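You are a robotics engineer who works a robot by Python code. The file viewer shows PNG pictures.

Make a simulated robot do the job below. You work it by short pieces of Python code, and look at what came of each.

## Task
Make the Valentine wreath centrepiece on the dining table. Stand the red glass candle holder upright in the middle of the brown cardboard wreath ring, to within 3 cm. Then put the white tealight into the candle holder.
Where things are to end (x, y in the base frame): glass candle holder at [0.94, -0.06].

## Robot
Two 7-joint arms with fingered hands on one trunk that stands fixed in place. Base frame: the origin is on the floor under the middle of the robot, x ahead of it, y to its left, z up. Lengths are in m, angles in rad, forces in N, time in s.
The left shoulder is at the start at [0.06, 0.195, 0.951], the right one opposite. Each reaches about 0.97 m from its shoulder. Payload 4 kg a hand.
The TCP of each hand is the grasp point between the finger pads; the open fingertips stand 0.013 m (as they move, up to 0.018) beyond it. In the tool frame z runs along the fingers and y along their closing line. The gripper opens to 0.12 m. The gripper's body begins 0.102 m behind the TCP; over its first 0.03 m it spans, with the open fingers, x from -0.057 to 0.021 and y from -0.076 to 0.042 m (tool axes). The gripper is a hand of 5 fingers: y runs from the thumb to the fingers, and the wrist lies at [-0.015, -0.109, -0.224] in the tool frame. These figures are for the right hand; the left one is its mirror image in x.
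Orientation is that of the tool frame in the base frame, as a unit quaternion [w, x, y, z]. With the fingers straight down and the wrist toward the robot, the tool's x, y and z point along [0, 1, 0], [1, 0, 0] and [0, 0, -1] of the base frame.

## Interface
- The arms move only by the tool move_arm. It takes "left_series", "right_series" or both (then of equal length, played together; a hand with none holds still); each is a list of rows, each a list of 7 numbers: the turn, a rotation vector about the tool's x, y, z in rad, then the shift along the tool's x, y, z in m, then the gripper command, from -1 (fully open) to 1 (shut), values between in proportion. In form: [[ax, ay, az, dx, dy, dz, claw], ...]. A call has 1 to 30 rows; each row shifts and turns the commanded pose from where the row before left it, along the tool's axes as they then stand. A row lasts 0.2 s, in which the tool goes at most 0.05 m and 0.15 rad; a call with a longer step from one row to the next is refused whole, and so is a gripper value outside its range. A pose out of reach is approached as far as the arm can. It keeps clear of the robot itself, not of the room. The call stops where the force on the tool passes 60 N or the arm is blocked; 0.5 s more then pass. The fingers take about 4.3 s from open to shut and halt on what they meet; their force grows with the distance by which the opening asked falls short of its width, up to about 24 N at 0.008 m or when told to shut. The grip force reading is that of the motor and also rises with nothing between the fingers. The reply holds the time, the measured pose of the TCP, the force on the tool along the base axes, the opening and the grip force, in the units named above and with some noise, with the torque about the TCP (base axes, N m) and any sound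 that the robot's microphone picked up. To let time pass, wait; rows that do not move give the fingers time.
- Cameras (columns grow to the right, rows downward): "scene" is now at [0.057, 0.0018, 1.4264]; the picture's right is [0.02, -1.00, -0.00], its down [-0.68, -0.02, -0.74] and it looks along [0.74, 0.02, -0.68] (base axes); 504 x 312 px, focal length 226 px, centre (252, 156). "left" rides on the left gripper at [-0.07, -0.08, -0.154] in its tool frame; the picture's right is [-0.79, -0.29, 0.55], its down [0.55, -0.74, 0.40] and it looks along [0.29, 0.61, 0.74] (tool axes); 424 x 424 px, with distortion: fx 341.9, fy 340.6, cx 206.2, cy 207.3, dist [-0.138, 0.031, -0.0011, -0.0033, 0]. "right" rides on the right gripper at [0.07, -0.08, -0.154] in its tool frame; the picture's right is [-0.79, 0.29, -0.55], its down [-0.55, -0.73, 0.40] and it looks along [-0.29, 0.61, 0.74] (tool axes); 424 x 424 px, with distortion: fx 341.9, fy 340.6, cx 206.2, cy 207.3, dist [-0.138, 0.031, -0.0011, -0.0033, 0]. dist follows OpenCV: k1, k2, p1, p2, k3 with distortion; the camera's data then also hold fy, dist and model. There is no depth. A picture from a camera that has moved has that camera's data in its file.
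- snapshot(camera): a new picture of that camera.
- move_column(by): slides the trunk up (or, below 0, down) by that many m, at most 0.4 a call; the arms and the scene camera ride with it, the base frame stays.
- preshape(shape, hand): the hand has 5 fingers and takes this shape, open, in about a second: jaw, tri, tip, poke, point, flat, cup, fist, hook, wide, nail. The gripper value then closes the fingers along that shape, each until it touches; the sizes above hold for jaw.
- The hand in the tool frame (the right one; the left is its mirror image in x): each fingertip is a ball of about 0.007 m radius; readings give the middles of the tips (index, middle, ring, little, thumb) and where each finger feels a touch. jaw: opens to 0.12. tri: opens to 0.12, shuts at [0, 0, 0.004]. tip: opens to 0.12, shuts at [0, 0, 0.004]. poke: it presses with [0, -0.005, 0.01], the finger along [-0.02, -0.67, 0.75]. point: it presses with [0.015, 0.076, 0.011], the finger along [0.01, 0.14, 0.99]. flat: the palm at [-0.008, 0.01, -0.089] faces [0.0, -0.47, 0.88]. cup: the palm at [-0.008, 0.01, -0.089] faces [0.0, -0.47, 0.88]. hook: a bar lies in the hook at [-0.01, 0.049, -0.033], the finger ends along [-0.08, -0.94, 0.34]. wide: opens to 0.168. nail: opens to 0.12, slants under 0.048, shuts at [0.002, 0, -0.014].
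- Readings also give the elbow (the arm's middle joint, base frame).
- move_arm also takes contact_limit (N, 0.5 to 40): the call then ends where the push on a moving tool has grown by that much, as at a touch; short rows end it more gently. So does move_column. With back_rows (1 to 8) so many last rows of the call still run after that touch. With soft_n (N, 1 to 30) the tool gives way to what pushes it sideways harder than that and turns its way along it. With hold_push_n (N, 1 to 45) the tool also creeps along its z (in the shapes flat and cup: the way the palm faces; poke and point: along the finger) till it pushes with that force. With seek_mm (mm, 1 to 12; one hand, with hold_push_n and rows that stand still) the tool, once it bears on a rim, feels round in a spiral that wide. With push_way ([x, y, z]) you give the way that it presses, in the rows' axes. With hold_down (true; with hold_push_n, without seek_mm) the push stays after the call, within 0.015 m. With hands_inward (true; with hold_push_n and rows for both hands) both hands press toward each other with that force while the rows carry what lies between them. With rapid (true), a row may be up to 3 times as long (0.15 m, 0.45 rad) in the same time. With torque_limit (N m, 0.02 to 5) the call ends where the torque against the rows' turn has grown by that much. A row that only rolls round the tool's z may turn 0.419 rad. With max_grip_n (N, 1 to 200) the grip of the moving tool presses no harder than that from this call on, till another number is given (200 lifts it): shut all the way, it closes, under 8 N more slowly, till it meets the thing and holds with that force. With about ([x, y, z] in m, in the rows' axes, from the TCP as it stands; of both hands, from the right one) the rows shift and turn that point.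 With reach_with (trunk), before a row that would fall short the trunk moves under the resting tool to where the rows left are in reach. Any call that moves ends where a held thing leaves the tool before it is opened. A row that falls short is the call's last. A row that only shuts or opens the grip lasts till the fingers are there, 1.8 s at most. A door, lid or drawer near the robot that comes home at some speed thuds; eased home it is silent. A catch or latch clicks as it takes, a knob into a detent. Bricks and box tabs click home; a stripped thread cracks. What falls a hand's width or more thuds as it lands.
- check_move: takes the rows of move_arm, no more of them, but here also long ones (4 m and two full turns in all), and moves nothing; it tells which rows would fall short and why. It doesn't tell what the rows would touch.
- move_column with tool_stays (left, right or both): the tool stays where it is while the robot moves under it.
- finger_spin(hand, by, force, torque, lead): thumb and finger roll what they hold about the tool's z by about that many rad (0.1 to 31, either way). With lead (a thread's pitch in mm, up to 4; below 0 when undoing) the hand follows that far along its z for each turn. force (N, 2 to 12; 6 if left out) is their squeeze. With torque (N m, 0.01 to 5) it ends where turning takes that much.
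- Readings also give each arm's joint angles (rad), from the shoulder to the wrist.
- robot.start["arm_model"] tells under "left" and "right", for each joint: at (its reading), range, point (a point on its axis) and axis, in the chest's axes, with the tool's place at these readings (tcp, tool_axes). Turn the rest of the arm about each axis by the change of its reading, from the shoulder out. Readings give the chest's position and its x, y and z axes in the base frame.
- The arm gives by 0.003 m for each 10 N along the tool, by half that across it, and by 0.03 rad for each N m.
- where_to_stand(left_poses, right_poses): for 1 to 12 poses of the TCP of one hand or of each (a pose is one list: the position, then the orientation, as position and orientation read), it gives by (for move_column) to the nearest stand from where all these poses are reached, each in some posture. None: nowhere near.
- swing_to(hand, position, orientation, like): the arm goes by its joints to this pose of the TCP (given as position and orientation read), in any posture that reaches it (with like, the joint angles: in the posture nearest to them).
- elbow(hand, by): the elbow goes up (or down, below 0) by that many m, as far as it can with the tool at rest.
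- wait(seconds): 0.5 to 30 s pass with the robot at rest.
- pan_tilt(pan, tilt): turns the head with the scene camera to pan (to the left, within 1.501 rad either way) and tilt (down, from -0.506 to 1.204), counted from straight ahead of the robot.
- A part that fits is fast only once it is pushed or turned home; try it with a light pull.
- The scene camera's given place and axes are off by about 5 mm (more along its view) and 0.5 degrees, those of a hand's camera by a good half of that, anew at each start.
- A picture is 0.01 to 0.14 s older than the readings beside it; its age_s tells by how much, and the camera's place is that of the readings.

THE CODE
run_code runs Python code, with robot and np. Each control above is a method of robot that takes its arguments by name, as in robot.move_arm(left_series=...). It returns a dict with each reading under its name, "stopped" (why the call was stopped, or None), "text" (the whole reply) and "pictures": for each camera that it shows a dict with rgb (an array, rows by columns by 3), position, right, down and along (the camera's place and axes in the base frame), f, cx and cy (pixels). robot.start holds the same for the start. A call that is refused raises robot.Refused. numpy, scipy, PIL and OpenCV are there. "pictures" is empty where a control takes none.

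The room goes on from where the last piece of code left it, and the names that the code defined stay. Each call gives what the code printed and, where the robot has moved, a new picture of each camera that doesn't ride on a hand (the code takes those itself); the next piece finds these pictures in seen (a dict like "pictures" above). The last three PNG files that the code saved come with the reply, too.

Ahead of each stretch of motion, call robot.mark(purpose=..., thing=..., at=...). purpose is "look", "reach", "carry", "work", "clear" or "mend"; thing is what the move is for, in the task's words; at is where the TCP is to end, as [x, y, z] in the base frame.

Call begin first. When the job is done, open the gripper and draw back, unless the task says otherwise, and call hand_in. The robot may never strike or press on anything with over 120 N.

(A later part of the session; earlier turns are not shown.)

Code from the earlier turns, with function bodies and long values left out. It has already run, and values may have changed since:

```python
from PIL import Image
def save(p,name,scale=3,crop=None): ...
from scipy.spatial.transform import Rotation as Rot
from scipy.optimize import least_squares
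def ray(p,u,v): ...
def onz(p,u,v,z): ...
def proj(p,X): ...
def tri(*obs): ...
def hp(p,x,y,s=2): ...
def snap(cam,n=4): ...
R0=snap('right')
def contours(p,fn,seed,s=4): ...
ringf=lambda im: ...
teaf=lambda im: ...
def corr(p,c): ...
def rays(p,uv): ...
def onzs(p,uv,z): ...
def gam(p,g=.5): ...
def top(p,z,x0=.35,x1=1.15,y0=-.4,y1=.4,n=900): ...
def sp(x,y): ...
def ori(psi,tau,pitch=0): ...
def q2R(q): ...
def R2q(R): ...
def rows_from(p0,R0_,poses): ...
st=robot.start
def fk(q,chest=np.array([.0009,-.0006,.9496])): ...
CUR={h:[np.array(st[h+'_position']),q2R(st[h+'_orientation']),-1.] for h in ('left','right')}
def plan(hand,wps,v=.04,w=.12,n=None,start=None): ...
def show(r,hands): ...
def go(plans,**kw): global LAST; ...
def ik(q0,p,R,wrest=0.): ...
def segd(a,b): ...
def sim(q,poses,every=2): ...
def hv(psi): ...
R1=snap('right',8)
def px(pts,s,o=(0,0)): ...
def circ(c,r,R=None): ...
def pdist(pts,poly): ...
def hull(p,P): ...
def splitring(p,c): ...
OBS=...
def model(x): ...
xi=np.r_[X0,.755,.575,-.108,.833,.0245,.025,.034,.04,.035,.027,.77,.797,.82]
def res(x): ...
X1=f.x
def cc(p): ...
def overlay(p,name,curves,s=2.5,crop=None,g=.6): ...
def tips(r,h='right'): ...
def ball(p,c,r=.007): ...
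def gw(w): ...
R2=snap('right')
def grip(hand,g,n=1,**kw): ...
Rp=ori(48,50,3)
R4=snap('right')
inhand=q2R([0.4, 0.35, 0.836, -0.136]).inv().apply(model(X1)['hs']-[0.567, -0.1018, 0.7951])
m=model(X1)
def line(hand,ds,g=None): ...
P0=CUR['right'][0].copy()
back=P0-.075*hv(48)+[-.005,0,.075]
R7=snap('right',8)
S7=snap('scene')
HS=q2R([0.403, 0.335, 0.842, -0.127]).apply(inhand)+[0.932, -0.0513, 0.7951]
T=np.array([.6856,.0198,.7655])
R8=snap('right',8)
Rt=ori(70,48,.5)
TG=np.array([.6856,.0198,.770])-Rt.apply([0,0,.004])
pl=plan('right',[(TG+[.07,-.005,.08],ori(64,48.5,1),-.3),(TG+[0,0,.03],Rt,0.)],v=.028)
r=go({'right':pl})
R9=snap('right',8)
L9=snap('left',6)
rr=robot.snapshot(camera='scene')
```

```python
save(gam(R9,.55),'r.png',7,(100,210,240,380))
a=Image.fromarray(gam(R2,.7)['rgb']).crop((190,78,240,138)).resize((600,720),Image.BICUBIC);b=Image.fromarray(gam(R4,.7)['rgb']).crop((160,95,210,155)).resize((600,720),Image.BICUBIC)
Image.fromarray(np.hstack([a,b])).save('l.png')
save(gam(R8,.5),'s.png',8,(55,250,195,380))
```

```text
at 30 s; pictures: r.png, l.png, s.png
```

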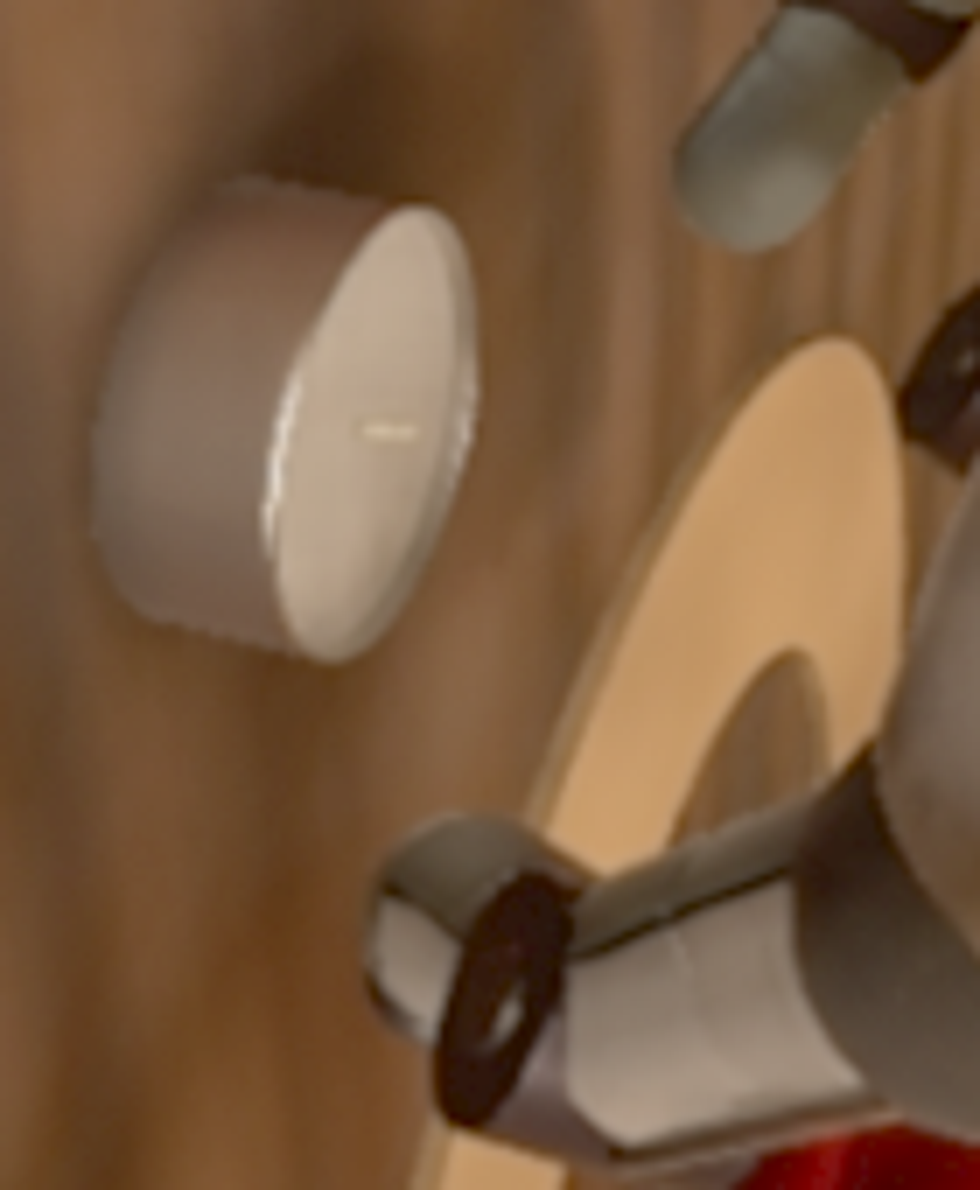

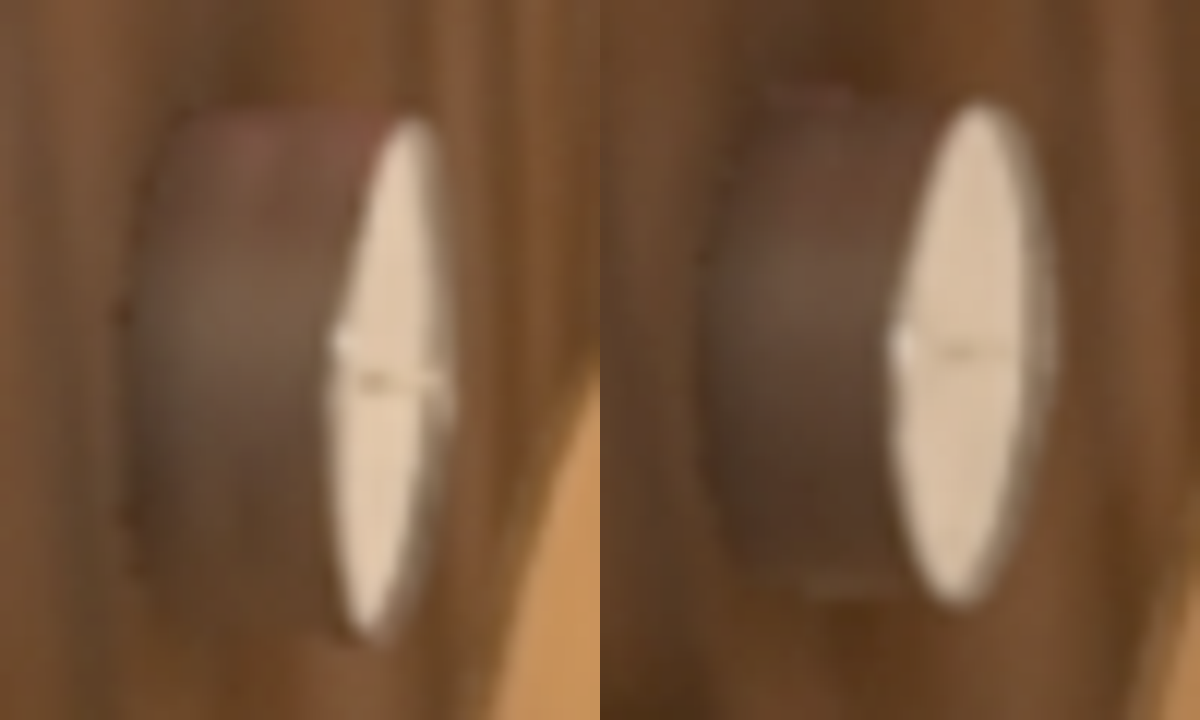

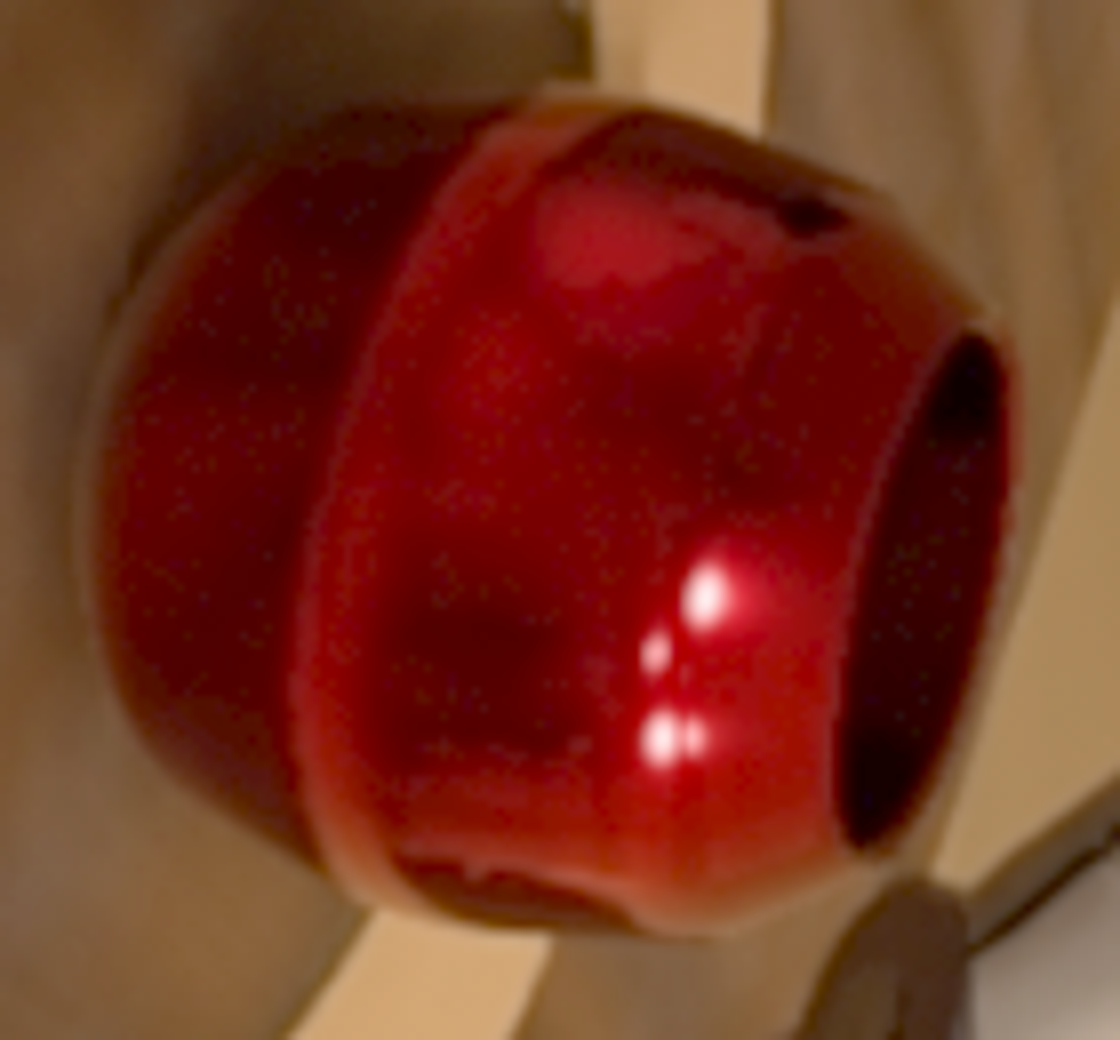

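```python
S9=snap('scene',8)
OBS2=OBS+[
 (R9,'tt',px([(420,202),(460,235),(477,320),(477,420),(445,520),(395,615),(330,666),(283,635),(262,520),(280,400),(320,300),(372,228)],7,(100,210)),.5),
 (R9,'tb',px([(92,480),(97,400),(125,300),(180,215),(100,560),(130,605)],7,(100,210)),.8),
 (R2,'tt',px([(415,114),(445,220),(456,380),(425,550),(372,643),(335,540),(326,400),(360,210)],12,(190,78)),.5),
 (R2,'tb',px([(126,400),(135,260),(135,540)],12,(190,78)),.8),
 (R4,'tt',px([(380,100),(440,180),(461,340),(430,510),(358,608),(305,520),(288,350),(325,180)],12,(160,95)),.5),
 (R4,'tb',px([(100,350),(112,220),(115,500)],12,(160,95)),.8),
 (R9,'ro',px([(835,337),(885,385),(906,540),(735,410),(640,590),(560,810)],7,(100,210)),.8),
 (R9,'ri',px([(795,647),(830,720),(715,725),(672,830)],7,(100,210)),.8),
 (R8,'ri',px([(237,511),(300,555),(322,630),(140,560),(60,695),(21,860),(45,980),(110,1024),(200,975)],2.5),1.2),
 (R8,'ro',px([(205,332),(310,380),(365,480),(379,600),(300,935),(250,1040)],2.5),1.2),
 (R8,'hi2',px([(975,330),(1003,370),(1009,470),(990,610),(950,745),(905,830),(868,852),(840,800),(842,680),(868,530),(905,415),(940,355)],8,(55,250)),.7),
 (R8,'hs2',px([(75,500),(100,350),(200,200),(360,105),(570,82),(760,135),(880,190),(995,310),(1024,430),(1000,630),(930,815),(870,868),(720,935),(550,936),(380,908),(200,800),(105,690)],8,(55,250)),.8)]
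TIPOBS=[([0.0007,0.0347,0.0052],px([(750,177)],7,(100,210))[0]),([-0.0006,-0.0378,0.0046],px([(468,922)],7,(100,210))[0]),
        ([0.0006,0.0673,0.0042],px([(554,491)],2.5)[0]),([0.0061,0.0666,0.0053],px([(536,480)],2.5)[0]),([-0.0109,0.0668,0.0053],px([(585,515)],2.5)[0]),([-0.0279,0.0678,0.0002],px([(640,537)],2.5)[0])]
Rm=q2R(r['right_orientation']);ToolCam=dict(R9);ToolCam['position']=np.array([.07,-.08,-.154])
R00=q2R(st['right_orientation'])
for k in ('right','down','along'): ToolCam[k]=R00.inv().apply(R0[k])
print('cam in tool',R00.inv().apply(R0['position']-st['right_position']),Rm.inv().apply(R9['position']-r['right_position']))
def model2(x):
    m=model(x);d=np.r_[x[40:42]-x[28:30],0];m['hi2']=m['hi']+d;m['hs2']=m['hs']+d;return m
pics=[R0,R1,R2,R4,R8,R9]
def res2(x,wt):
    cs={'scene':x[0:6],'left':x[6:12],'right':x[12:18]};m=model2(x);e=x[42:].reshape(-1,6)
    out=[x[0:3]/.004,x[3:6]/.006,x[6:9]/.0025,x[9:12]/.004,x[12:15]/.0025,x[15:18]/.004,[(x[20]-x[27]-.003)/.0015],(x[32:40]-xi[32:])/.005,(e/([.0004]*3+[.0015]*3)).ravel()]
    for p,k,pts,sg in OBS2:
        c=cs[p['cam']]+sum(e[i] for i,q in enumerate(pics) if q is p)
        q=corr(p,c);out.append(pdist(pts,hull(q,m[k][::2]) if k[:2]=='hs' else proj(q,m[k]))/sg)
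    q=corr(ToolCam,x[12:18])
    for P,uv in TIPOBS: out.append((proj(q,np.array(P))[0]-uv)*wt)
    return np.concatenate(out)
for wt in (0,.3):
    f=least_squares(res2,np.r_[X1,.9374,-.0565,np.zeros(36)],loss='soft_l1',f_scale=2,x_scale=.003,args=(wt,),max_nfev=15);X2=f.x
    sd=np.sqrt(np.diag(np.linalg.inv(f.jac.T@f.jac)))
    print(X2[:18].reshape(3,6),np.std(f.fun),f.fun[-12:])
    print([(n_,round(float(a),4),round(float(b),4)) for n_,a,b in zip('cx cy z r1 r2 tx ty tz tr tb hx hy hz hr pr0 pr1 pr2 pr3 pr4 z1 z2 z3 h2x h2y'.split(),X2[18:],sd[18:])])
CC={'scene':X2[0:6],'left':X2[6:12],'right':X2[12:18]};m=model2(X2)
overlay(S9,'s.png',[m['hi2'][::4],m['ri'],m['ro']],12,(230,105,305,165))
overlay(R9,'r.png',[m['tt'][::3],m['tb'][::3],m['hs2'][::3]]+[ball(R9,t) for t in tips(r)[[0,4]]]);print(tips(r))
```

```text
cam in tool [ 0.0694 -0.0808 -0.1545] [ 0.0706 -0.0788 -0.1547]
[[ 0.0023 -0.0016 -0.0003  0.0026  0.0066  0.0021]
 [-0.0006  0.0008 -0.0013 -0.0047 -0.0003 -0.0008]
 [-0.0015 -0.0008 -0.0042 -0.0033  0.0007  0.0024]] 0.6011236263253146 [0. 0. 0. 0. 0. 0. 0. 0. 0. 0. 0. 0.]
[('cx', 0.937, 0.0019), ('cy', -0.0569, 0.0012), ('z', 0.7598, 0.0014), ('r1', 0.0843, 0.0003), ('r2', 0.1404, 0.0004), ('tx', 0.6851, 0.0015), ('ty', 0.0208, 0.0011), ('tz', 0.7734, 0.0014), ('tr', 0.0196, 0.0001), ('tb', 0.7581, 0.0014), ('hx', 0.5711, 0.0013), ('hy', -0.1058, 0.001), ('hz', 0.8367, 0.0013), ('hr', 0.0252, 0.0002), ('pr0', 0.0265, 0.001), ('pr1', 0.0359, 0.0005), ('pr2', 0.0424, 0.0003), ('pr3', 0.0374, 0.0008), ('pr4', 0.0284, 0.0004), ('z1', 0.7677, 0.0015), ('z2', 0.7967, 0.0017), ('z3', 0.8227, 0.002), ('h2x', 0.9376, 0.0018), ('h2y', -0.0562, 0.0013)]
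[[ 0.0028 -0.0016 -0.001   0.0033  0.0072  0.002 ]
 [-0.0003  0.0006 -0.0027 -0.0036  0.0001 -0.0011]
 [ 0.0003  0.0003 -0.0059 -0.0038  0.0005  0.003 ]] 0.6141634919973317 [ 0.2926 -0.429   0.7982  1.2356  0.354  -0.1115  0.2658  0.2854  0.1552  0.1253  0.5266  0.2705]
[('cx', 0.9358, 0.0018), ('cy', -0.058, 0.0009), ('z', 0.7619, 0.001), ('r1', 0.0843, 0.0003), ('r2', 0.1404, 0.0004), ('tx', 0.6841, 0.0014), ('ty', 0.0198, 0.0008), ('tz', 0.7756, 0.0009), ('tr', 0.0196, 0.0001), ('tb', 0.7603, 0.0009), ('hx', 0.57, 0.0011), ('hy', -0.1068, 0.0007), ('hz', 0.8388, 0.0008), ('hr', 0.0252, 0.0002), ('pr0', 0.0267, 0.001), ('pr1', 0.0359, 0.0005), ('pr2', 0.0424, 0.0003), ('pr3', 0.0376, 0.0007), ('pr4', 0.0284, 0.0004), ('z1', 0.7697, 0.0012), ('z2', 0.7985, 0.0015), ('z3', 0.8244, 0.0016), ('h2x', 0.9366, 0.0017), ('h2y', -0.0574, 0.001)]
[[ 0.6984  0.0508  0.798 ]
 [ 0.647   0.0247  0.8445]
 [ 0.6483  0.0206  0.8621]
 [ 0.6521  0.0192  0.878 ]
 [ 0.674  -0.0175  0.7988]]
at 30 s; pictures: s.png, r.png
```

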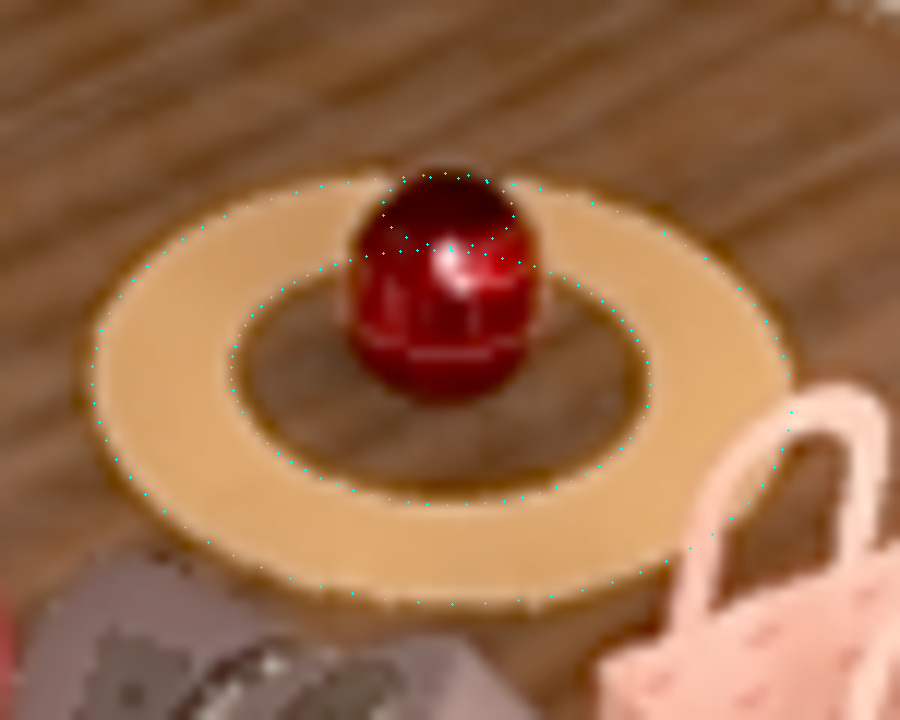

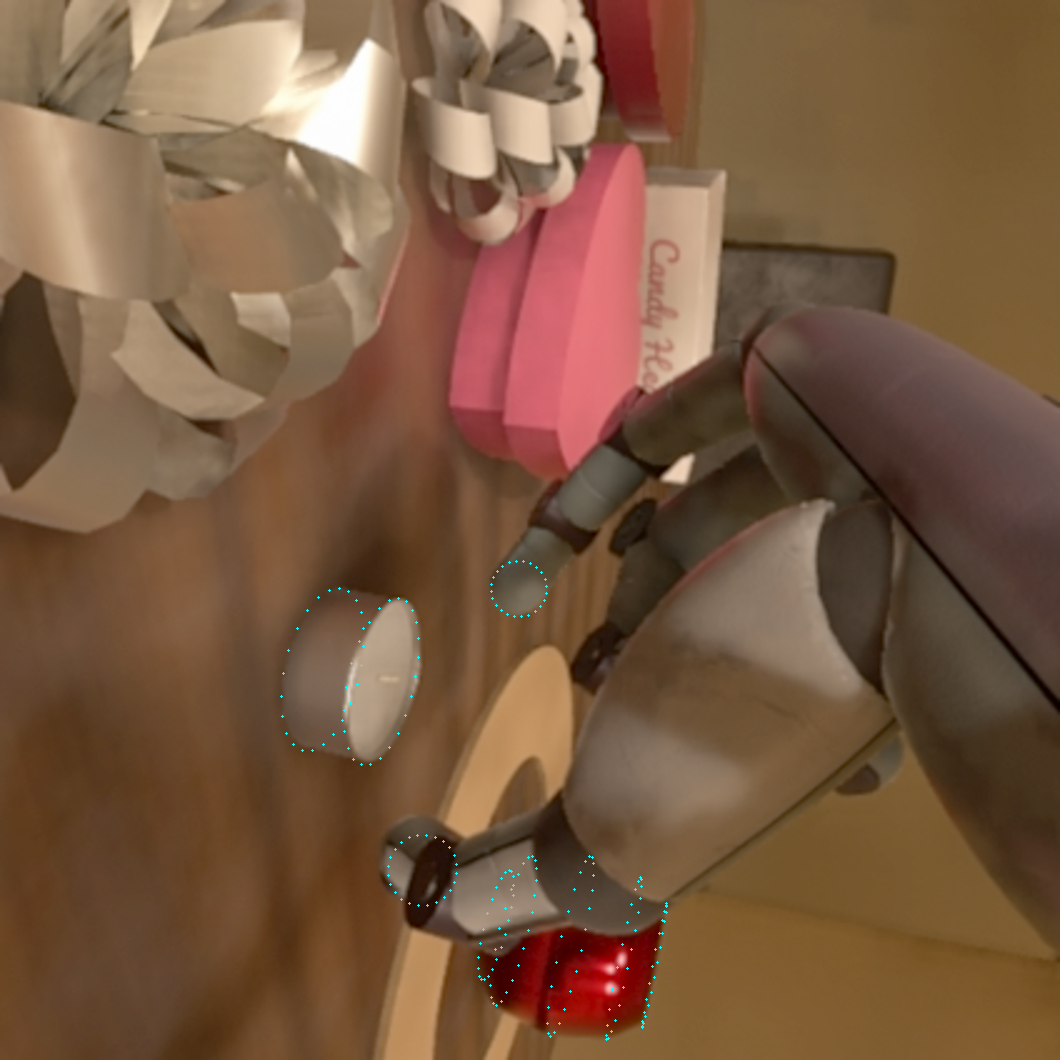

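```python
d=np.array([-.0022,.002,-.0272])
r=go({'right':line('right',[d*k for k in (.2,.25,.25,.2,.1)],gw(.05))},contact_limit=3)
R10=snap('right',6);overlay(R10,'r.png',[m['tt'][::3],m['tb'][::3]]+[ball(R10,t) for t in tips(r)[[0,4]]],6,(110,200,270,380));print(tips(r)[[0,4]],tips(r)[[0,4]].mean(0))
```

```text
right err [ 0.0007 -0.0018 -0.0007] [-0.      0.0002 -0.0015]
t 32.1 stopped None chest [0.003, 0.0003, 0.9511]
  right_position [0.6813, 0.021, 0.7748]
  right_orientation [0.401, 0.161, 0.899, -0.067]
  right_contact_force [0.1, -0.9, 0.7]
  right_moment [-0.03, -0.02, -0.01]
  right_gripper_width 0.0491
  right_finger_force 0.0
  right_shape tip
  right_fingertips [[0.0002, 0.0317, 0.0058], [-0.0094, -0.0061, -0.0561], [-0.0228, -0.0102, -0.0652], [-0.0373, -0.0101, -0.0728], [0.0002, -0.0334, 0.0037]]
  right_joint angles [0.248, 0.899, 0.548, 2.002, -2.815, 0.623, 1.011]
  right_elbow [0.3518, -0.3108, 1.1142]
  right joints allow a turn about the tool's z of [0.175, -3.491]
[[ 0.6961  0.0494  0.771 ]
 [ 0.6723 -0.0112  0.7719]] [0.6842 0.0191 0.7715]
at 32 s; pictures: scene, r.png
```

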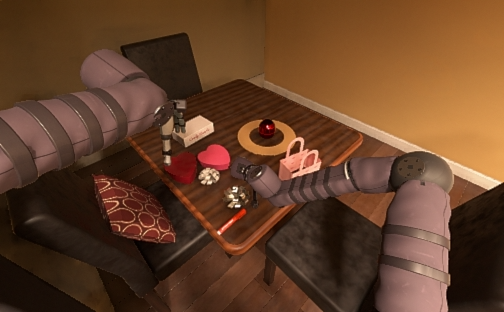

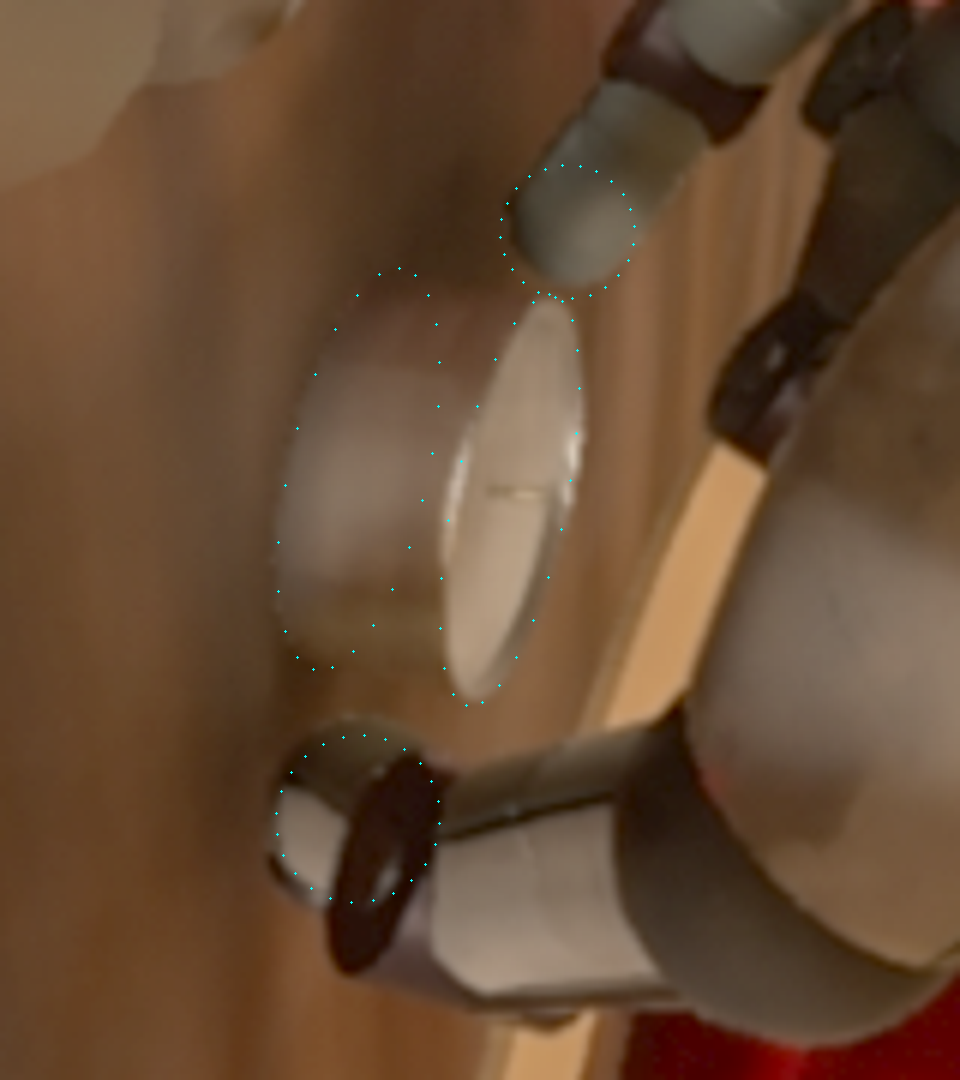

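```python
r=grip('right',1,1,max_grip_n=5)
R11=snap('right',6);overlay(R11,'r.png',[m['tt'][::3],m['tb'][::3]]+[ball(R11,t) for t in tips(r)[[0,4]]],6,(110,200,270,380));print(tips(r)[[0,4]],tips(r)[[0,4]].mean(0));rg=r
```

```text
right err [ 0.0009 -0.0017 -0.0008] [-0.      0.0002 -0.0015]
t 33.6 stopped None chest [0.003, 0.0003, 0.9511]
  right_position [0.6815, 0.0211, 0.7747]
  right_orientation [0.401, 0.161, 0.899, -0.067]
  right_contact_force [-0.6, -0.6, 0.1]
  right_mean force [0.05, 0.2, -0.31]
  right_moment [-0.01, 0.03, 0.0]
  right_gripper_width 0.0332
  right_finger_force 5.6
  right_shape tip
  right_fingertips [[-0.0004, 0.021, 0.0047], [-0.0087, -0.0068, -0.0628], [-0.0235, -0.0095, -0.0731], [-0.0376, -0.009, -0.0787], [0.0003, -0.0267, 0.0039]]
  right_touch [[-0.0002, 0.0159, 0.0037], None, None, None, [0.0003, -0.0218, 0.0042]]
  right_joint angles [0.246, 0.899, 0.548, 2.002, -2.815, 0.623, 1.011]
  right_elbow [0.3502, -0.3134, 1.1153]
  right joints allow a turn about the tool's z of [0.175, -3.491]
[[ 0.6923  0.0396  0.772 ]
 [ 0.6749 -0.0049  0.7716]] [0.6836 0.0173 0.7718]
at 34 s; pictures: scene, r.png
```

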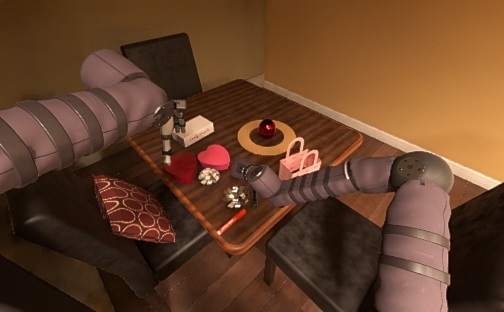

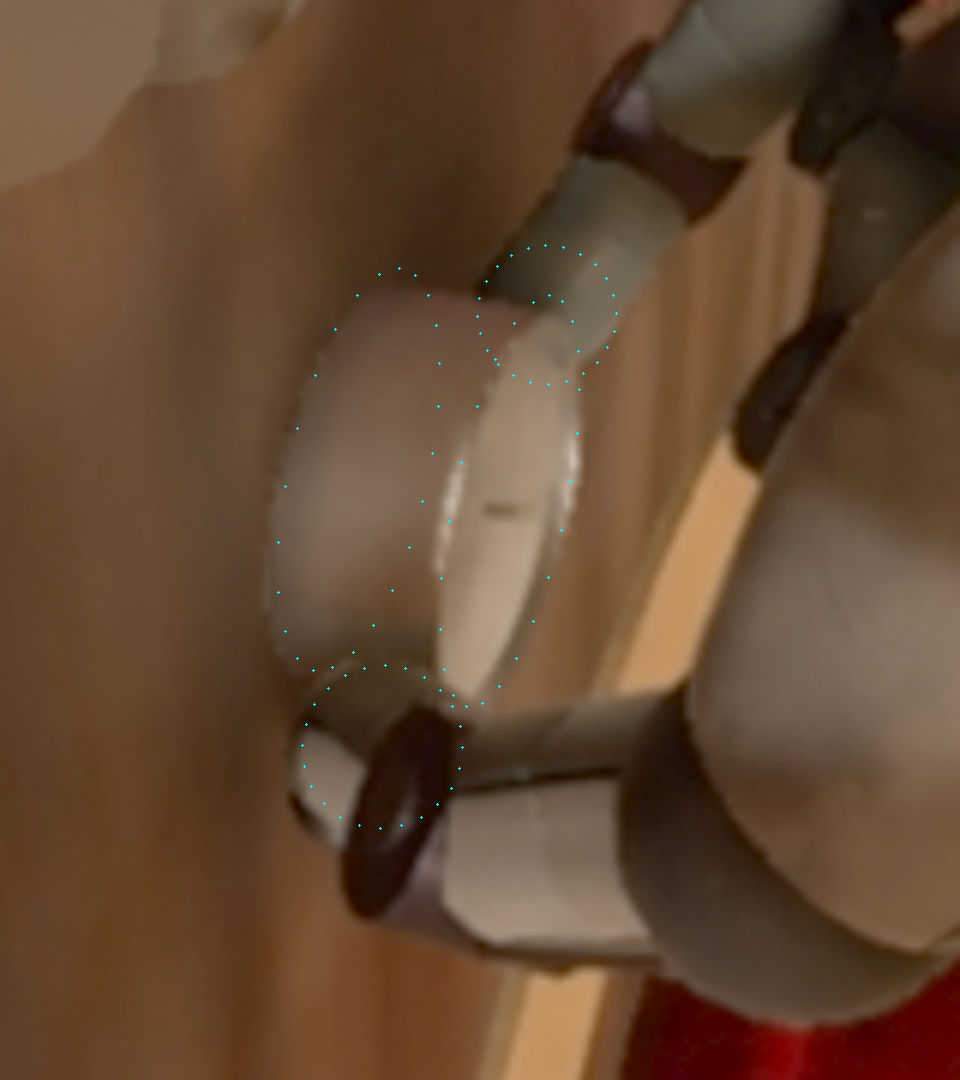

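```python
Rq=q2R(rg['right_orientation']);Pq=np.array(rg['right_position'])
sh=np.array([.6836-X2[23],.0177-X2[24],0])
TT=Rq.inv().apply(m['tt']+sh-Pq);TB=Rq.inv().apply(m['tb']+sh-Pq);tbc=TB[:-1].mean(0)
Rd=ori(55,48,.5);MO=np.array([X2[40],X2[41],X2[30]])
D0=MO-Rd.apply(tbc)   # TCP with tealight bottom at rim level
print(D0,np.linalg.norm(D0+[0,0,.03]+Rd.apply([-.015,-.109,-.224])-[.062,-.194,.951]))
P=CUR['right'][0]
pa=plan('right',[(P+[0.003,0,.03],Rt,1)],v=.015)
pb=plan('right',[(P+[.05,-.003,.085],ori(67,48,.5),1),(D0+[-.07,.03,.035],Rd,1),(D0+[0,0,.016],Rd,1)],start=pa[1][-1],v=.028)
lift=[(P+[0,0,z],Rt,1) for z in (.004,.011,.02,.03)];poses=lift+pb[1];pl=(rows_from(P,CUR['right'][1],poses),poses)
c=robot.check_move(right_series=pl[0]+rows_from(*poses[-1][:2],[(D0-[0,0,.008],Rd,1)]))['text'];print(c)
print(np.array([p[0] for p in poses]))
if c.startswith('every'):
    robot.mark(purpose='carry',thing='white tealight',at=(D0-[0,0,.004]).tolist())
    r=go({'right':pl})
    R12=snap('right',8);L12=snap('left',6)
    def toolpose(p):
        Mt=np.stack([ToolCam[k] for k in ('right','down','along')],1);Mw=np.stack([p[k] for k in ('right','down','along')],1)
        R=Rot.from_matrix(Mw@Mt.T);return p['position']-R.apply([.07,-.08,-.154]),R
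    pp,RR=toolpose(R12);print(pp,toolpose(R11)[0])
    overlay(R12,'r.png',[(RR.apply(TT)+pp)[::3],(RR.apply(TB)+pp)[::3],m['hi2'][::2],m['hs2'][::2]],4,(0,170,260,410));save(gam(L12,.6),'l.png',6,(260,0,424,100))
```

```text
[ 0.9354 -0.0535  0.8532] 0.7022045953968403
every row is in reach
right fingertips at the last pose, as now bent (base frame): [[0.951, -0.04, 0.842], [0.897, -0.037, 0.893], [0.898, -0.04, 0.911], [0.902, -0.044, 0.925], [0.923, -0.079, 0.842]]
[[ 0.6806  0.0228  0.7795]
 [ 0.6806  0.0228  0.7865]
 [ 0.6806  0.0228  0.7955]
 [ 0.6806  0.0228  0.8055]
 [ 0.6887  0.0227  0.814 ]
 [ 0.6994  0.0223  0.8306]
 [ 0.717   0.021   0.8514]
 [ 0.7369  0.0191  0.8631]
 [ 0.7597  0.0142  0.8712]
 [ 0.785   0.0066  0.878 ]
 [ 0.8115 -0.0029  0.8833]
 [ 0.838  -0.0131  0.8868]
 [ 0.8636 -0.0228  0.8882]
 [ 0.8878 -0.0324  0.8858]
 [ 0.9118 -0.0427  0.8789]
 [ 0.9275 -0.0499  0.8727]
 [ 0.9354 -0.0535  0.8692]]
right err [ 0.0002  0.0002 -0.0009] [-0.0014 -0.0011  0.0049]
t 37.7 stopped None chest [0.0034, 0.0005, 0.9512]
  right_position [0.9356, -0.0533, 0.8683]
  right_orientation [0.39, 0.274, 0.871, -0.118]
  right_contact_force [-0.1, -0.1, -0.3]
  right_moment [0.01, 0.01, 0.0]
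  right_gripper_width 0.0332
  right_finger_force 4.7
  right_shape tip
  right_fingertips [[-0.0004, 0.021, 0.0047], [-0.0078, -0.0066, -0.0668], [-0.0252, -0.0083, -0.0753], [-0.0383, -0.0078, -0.0826], [0.0003, -0.0267, 0.0039]]
  right_touch [[-0.0002, 0.0164, 0.0042], None, None, None, [0.001, -0.0218, 0.0036]]
  right_joint angles [-0.124, 1.192, 0.326, 0.876, -1.482, 0.401, -0.12]
  right_elbow [0.3952, -0.1754, 1.0638]
  right joints allow a turn about the tool's z of [0.0, 0.0]
[ 0.936  -0.0546  0.8684] [0.6801 0.0211 0.7765]
at 38 s; pictures: scene, r.png, l.png
```

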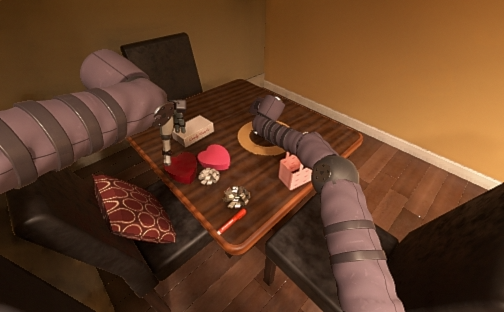

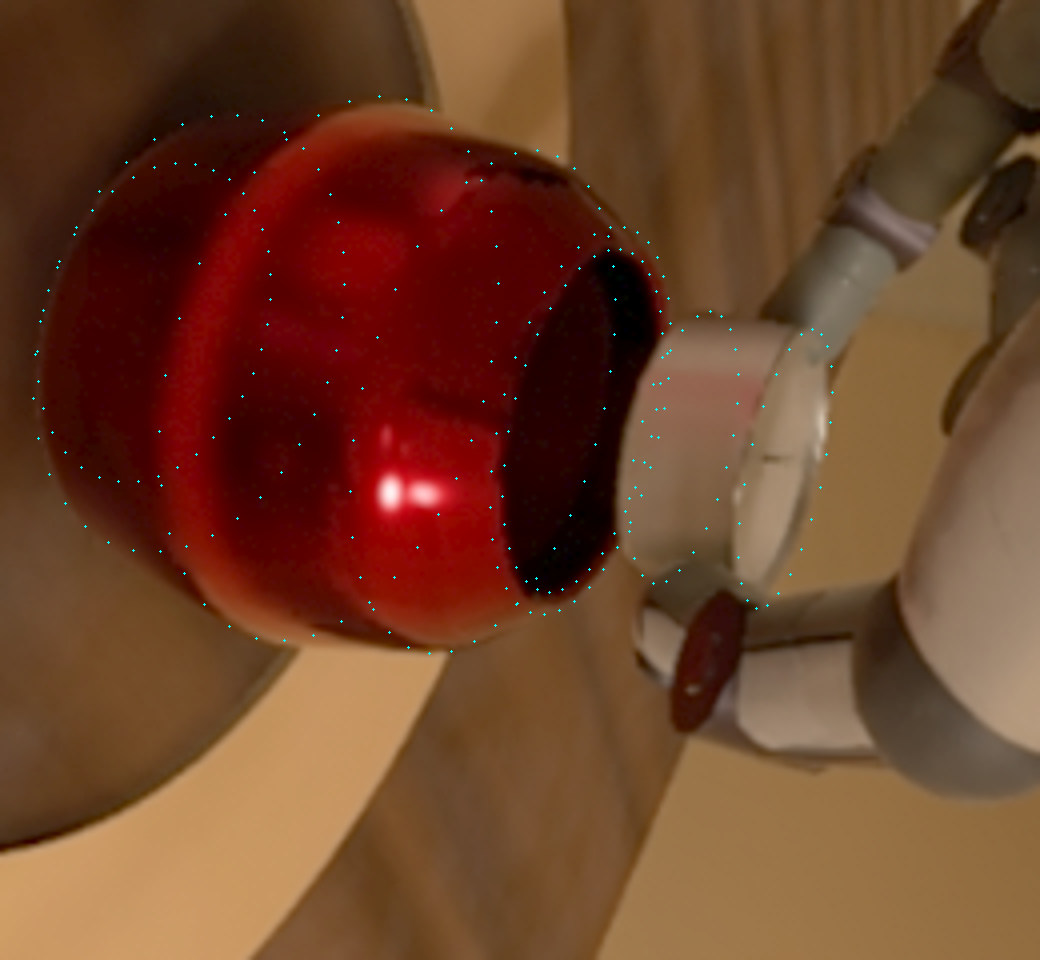

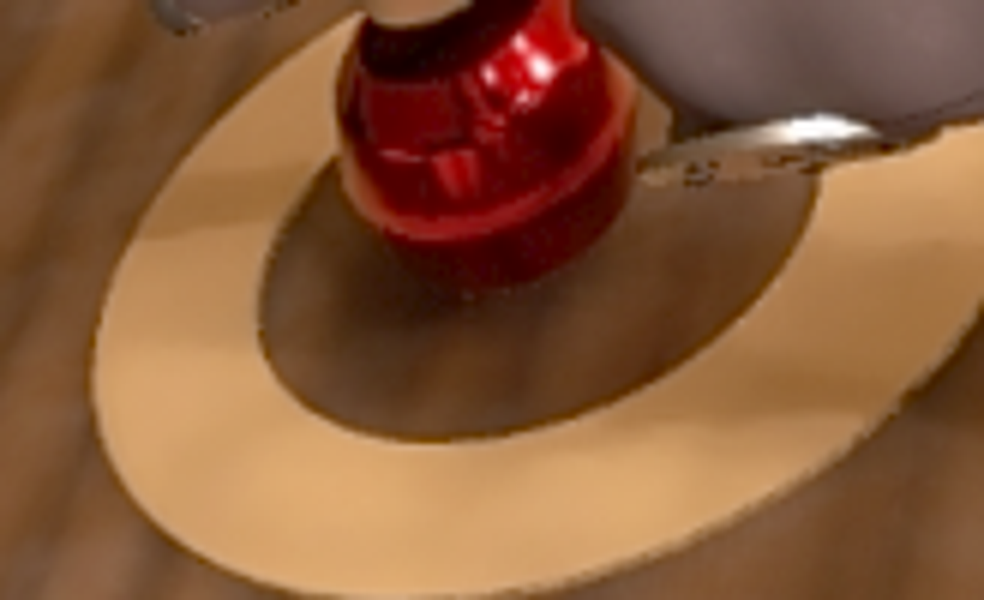

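```python
def cam2cam(P,a,b):
    a,b=cc(a),cc(b);Ma=np.stack([a[k] for k in ('right','down','along')],1);Mb=np.stack([b[k] for k in ('right','down','along')],1)
    return (P-a['position'])@Ma@Mb.T+b['position']
pts=px([(612,252),(645,280),(656,325),(608,545),(585,580),(548,596),(515,560),(502,480),(515,385),(550,305),(582,264)],4,(0,170))
f=least_squares(lambda x:np.r_[pdist(pts,proj(cc(R12),circ(x,X2[31])))/.7,(x[2]-MO[2])/.0007],MO,x_scale=.001);print('mouth',f.x,MO,np.std(f.fun))
tb_=cam2cam(m['tb']+sh,R11,R12);tt_=cam2cam(m['tt']+sh,R11,R12);print('tea bottom',tb_[:-1].mean(0),'top',tt_[:-1].mean(0),'tips',tips(r)[[0,4]],tips(r)[[0,4]].mean(0))
overlay(R12,'r.png',[tb_[::2],tt_[::2],circ(f.x,X2[31]),tb_[::2]-[0,0,tb_[:,2].mean()-f.x[2]]],8,(110,215,240,360))
overlay(L12,'l.png',[tb_[::2],circ(f.x,X2[31])],12,(300,0,380,55))
```

```text
mouth [ 0.9364 -0.0579  0.8387] [ 0.9366 -0.0574  0.8388] 0.9196740374941893
tea bottom [ 0.9385 -0.0588  0.8522] top [ 0.9385 -0.0588  0.8675] tips [[ 0.9507 -0.0382  0.8656]
 [ 0.9226 -0.0768  0.8653]] [ 0.9366 -0.0575  0.8654]
at 38 s; pictures: r.png, l.png
```

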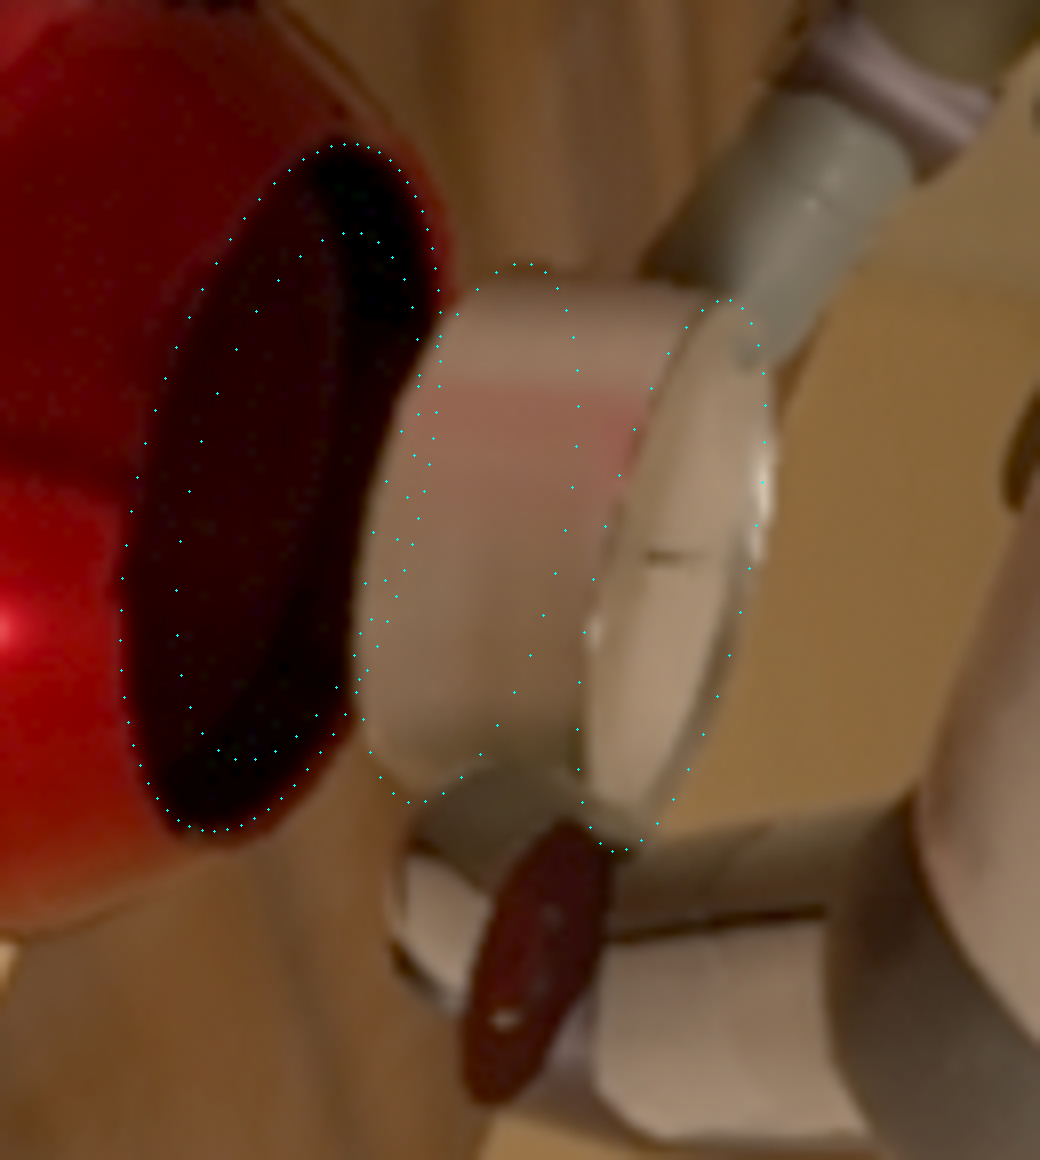

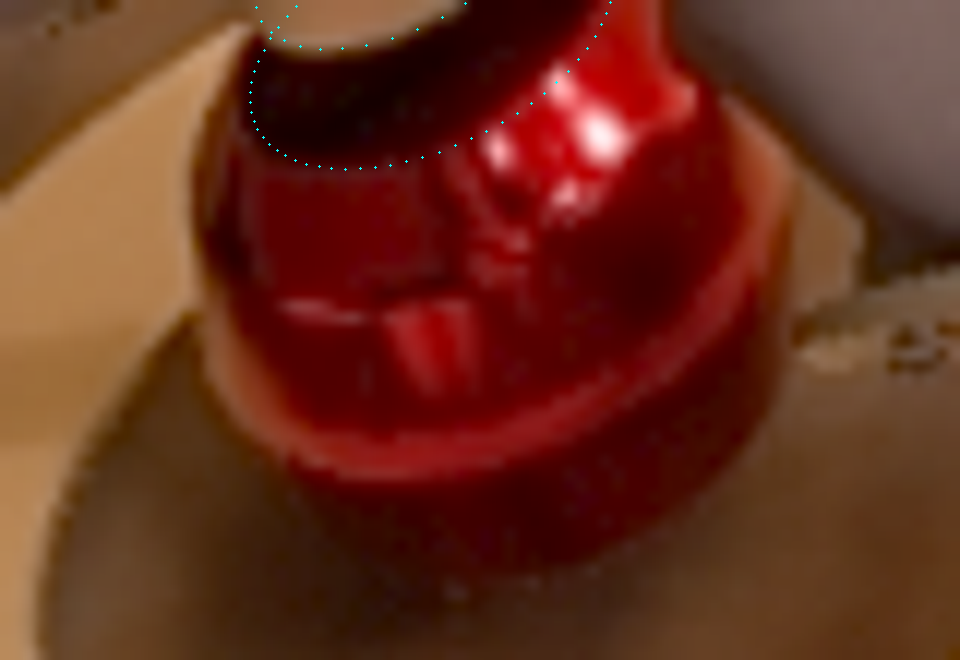

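```python
d=np.array([-.001,.0002,-.0175])
r=go({'right':line('right',[d*k for k in (.3,.3,.2,.12,.08)])},contact_limit=2)
R13=snap('right',8);L13=snap('left',6)
tb_=cam2cam(m['tb']+sh,R11,R13);print(tb_[:-1].mean(0),tips(r)[[0,4]],tips(r)[[0,4]].mean(0))
save(gam(R13,.55),'r.png',8,(120,215,250,360));save(gam(L13,.6),'l.png',12,(300,0,380,55))
```

```text
right err [ 0.0007 -0.0006  0.0007] [-0.0014 -0.0011  0.0049]
t 39.1 stopped None chest [0.0025, 0.0004, 0.9503]
  right_position [0.9351, -0.0539, 0.8524]
  right_orientation [0.39, 0.274, 0.871, -0.118]
  right_contact_force [-0.1, 0.5, 0.2]
  right_moment [-0.03, 0.0, 0.04]
  right_gripper_width 0.0332
  right_finger_force 5.6
  right_shape tip
  right_fingertips [[-0.0004, 0.021, 0.0047], [-0.0078, -0.0066, -0.0668], [-0.0252, -0.0083, -0.0753], [-0.0383, -0.0078, -0.0826], [0.0003, -0.0267, 0.0039]]
  right_touch [[0.0003, 0.0159, 0.004], None, None, None, [-0.0003, -0.0223, 0.0043]]
  right_joint angles [-0.124, 1.197, 0.278, 0.904, -1.532, 0.361, -0.035]
  right_elbow [0.397, -0.1772, 1.0608]
  right joints allow a turn about the tool's z of [0.0, 0.0]
[ 0.9368 -0.0589  0.8368] [[ 0.9502 -0.0388  0.8497]
 [ 0.9221 -0.0774  0.8494]] [ 0.9361 -0.0581  0.8495]
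at 39 s; pictures: scene, r.png, l.png
```

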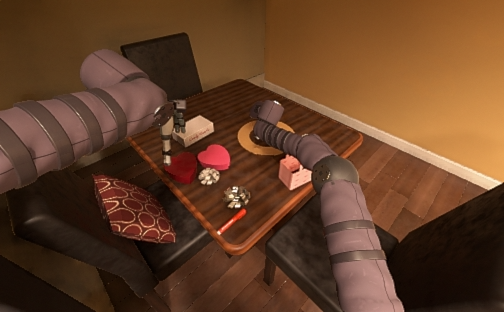

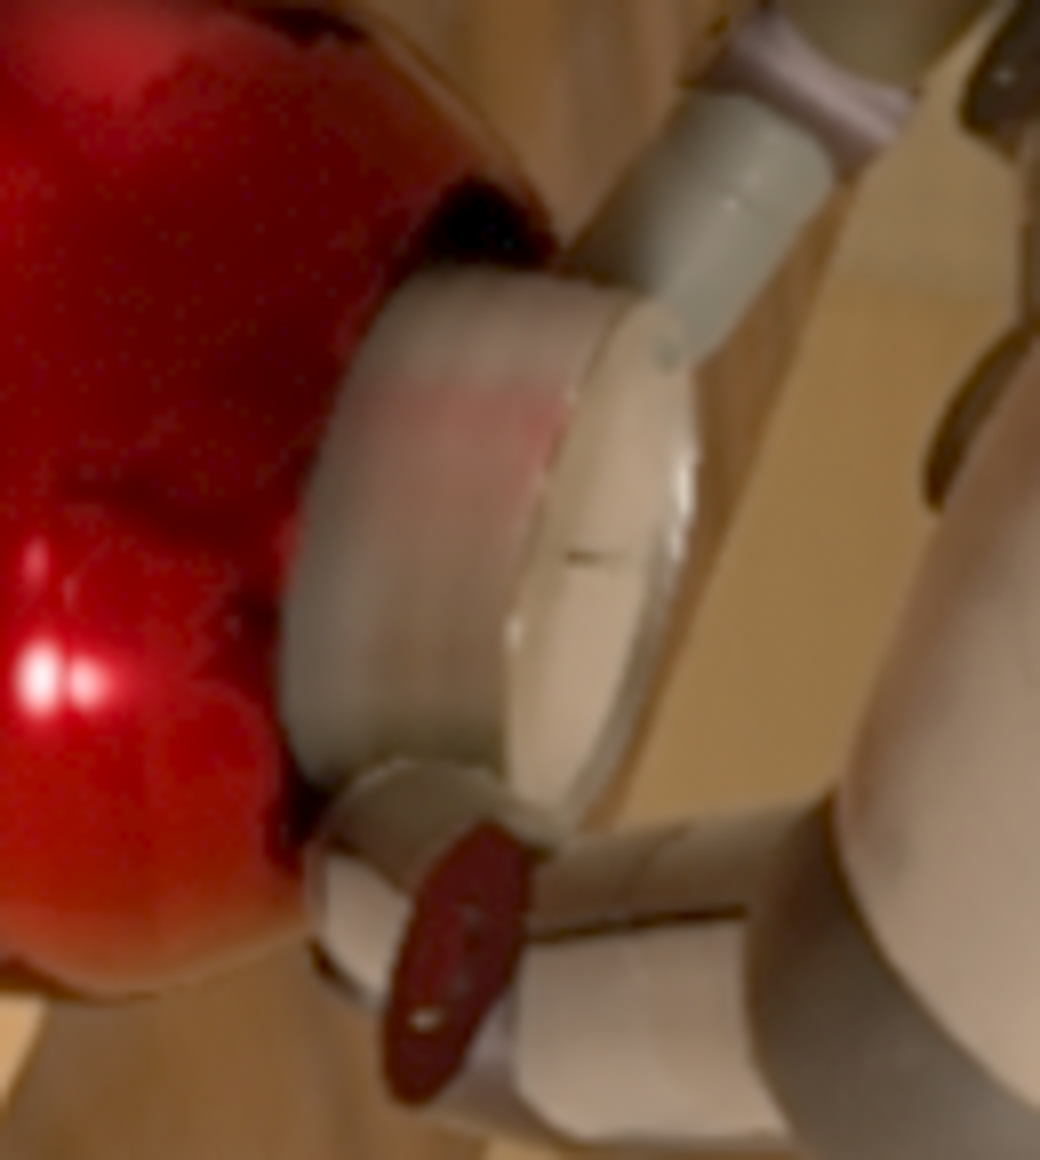

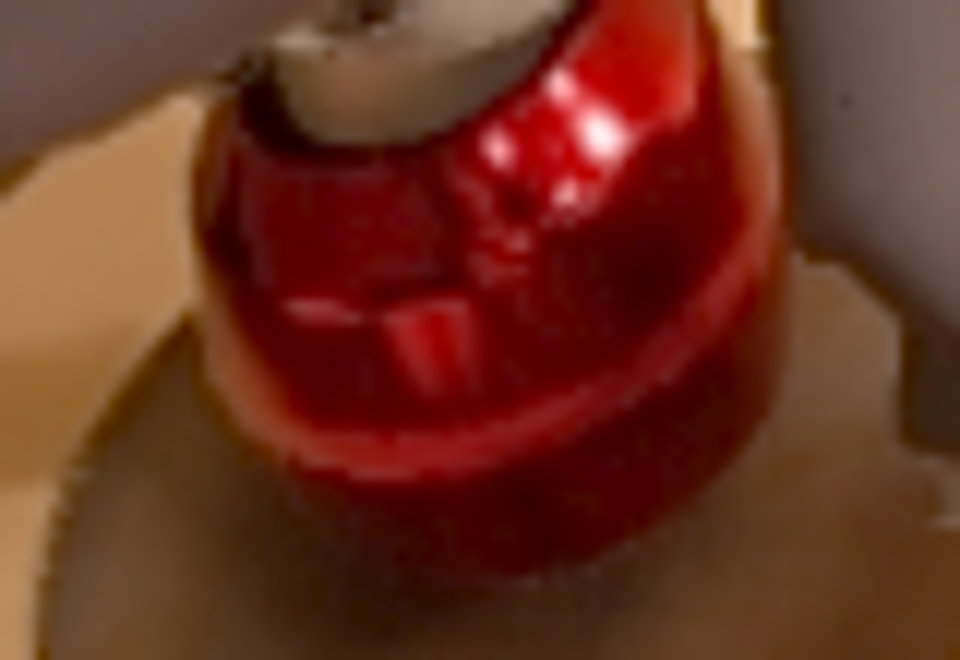

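```python
END=np.array([.80,-.04,1.02])
robot.mark(purpose='clear',thing='white tealight',at=END.tolist())
r=grip('right',gw(.058));print([l for l in r['text'].split('\n') if 'sound' in l or 'hear' in l])
R14=snap('right',6);L14=snap('left',6)
overlay(R14,'r.png',[m['hi2'][::3]],2.5);save(gam(L14,.5),'l.png',12,(300,0,380,55))
```

```text
right err [ 0.0003 -0.0009  0.0008] [-0.0014 -0.0011  0.0049]
t 41.2 stopped None chest [0.0024, 0.0004, 0.9503]
  right_position [0.9347, -0.0542, 0.8525]
  right_orientation [0.39, 0.274, 0.871, -0.118]
  right_contact_force [-0.5, 0.9, 1.1]
  right_mean force [0.08, -0.19, 0.08]
  right_moment [-0.04, 0.0, 0.02]
  right_gripper_width 0.0587
  right_finger_force 0.0
  right_shape tip
  right_fingertips [[0.0, 0.037, 0.0055], [-0.0073, -0.0072, -0.0561], [-0.0245, -0.0101, -0.066], [-0.0366, -0.0112, -0.0739], [-0.0006, -0.0365, 0.0031]]
  right_joint angles [-0.124, 1.194, 0.274, 0.909, -1.538, 0.358, -0.026]
  right_elbow [0.3996, -0.178, 1.0605]
  right joints allow a turn about the tool's z of [0.0, 0.0]
[]
at 41 s; pictures: scene, r.png, l.png
```

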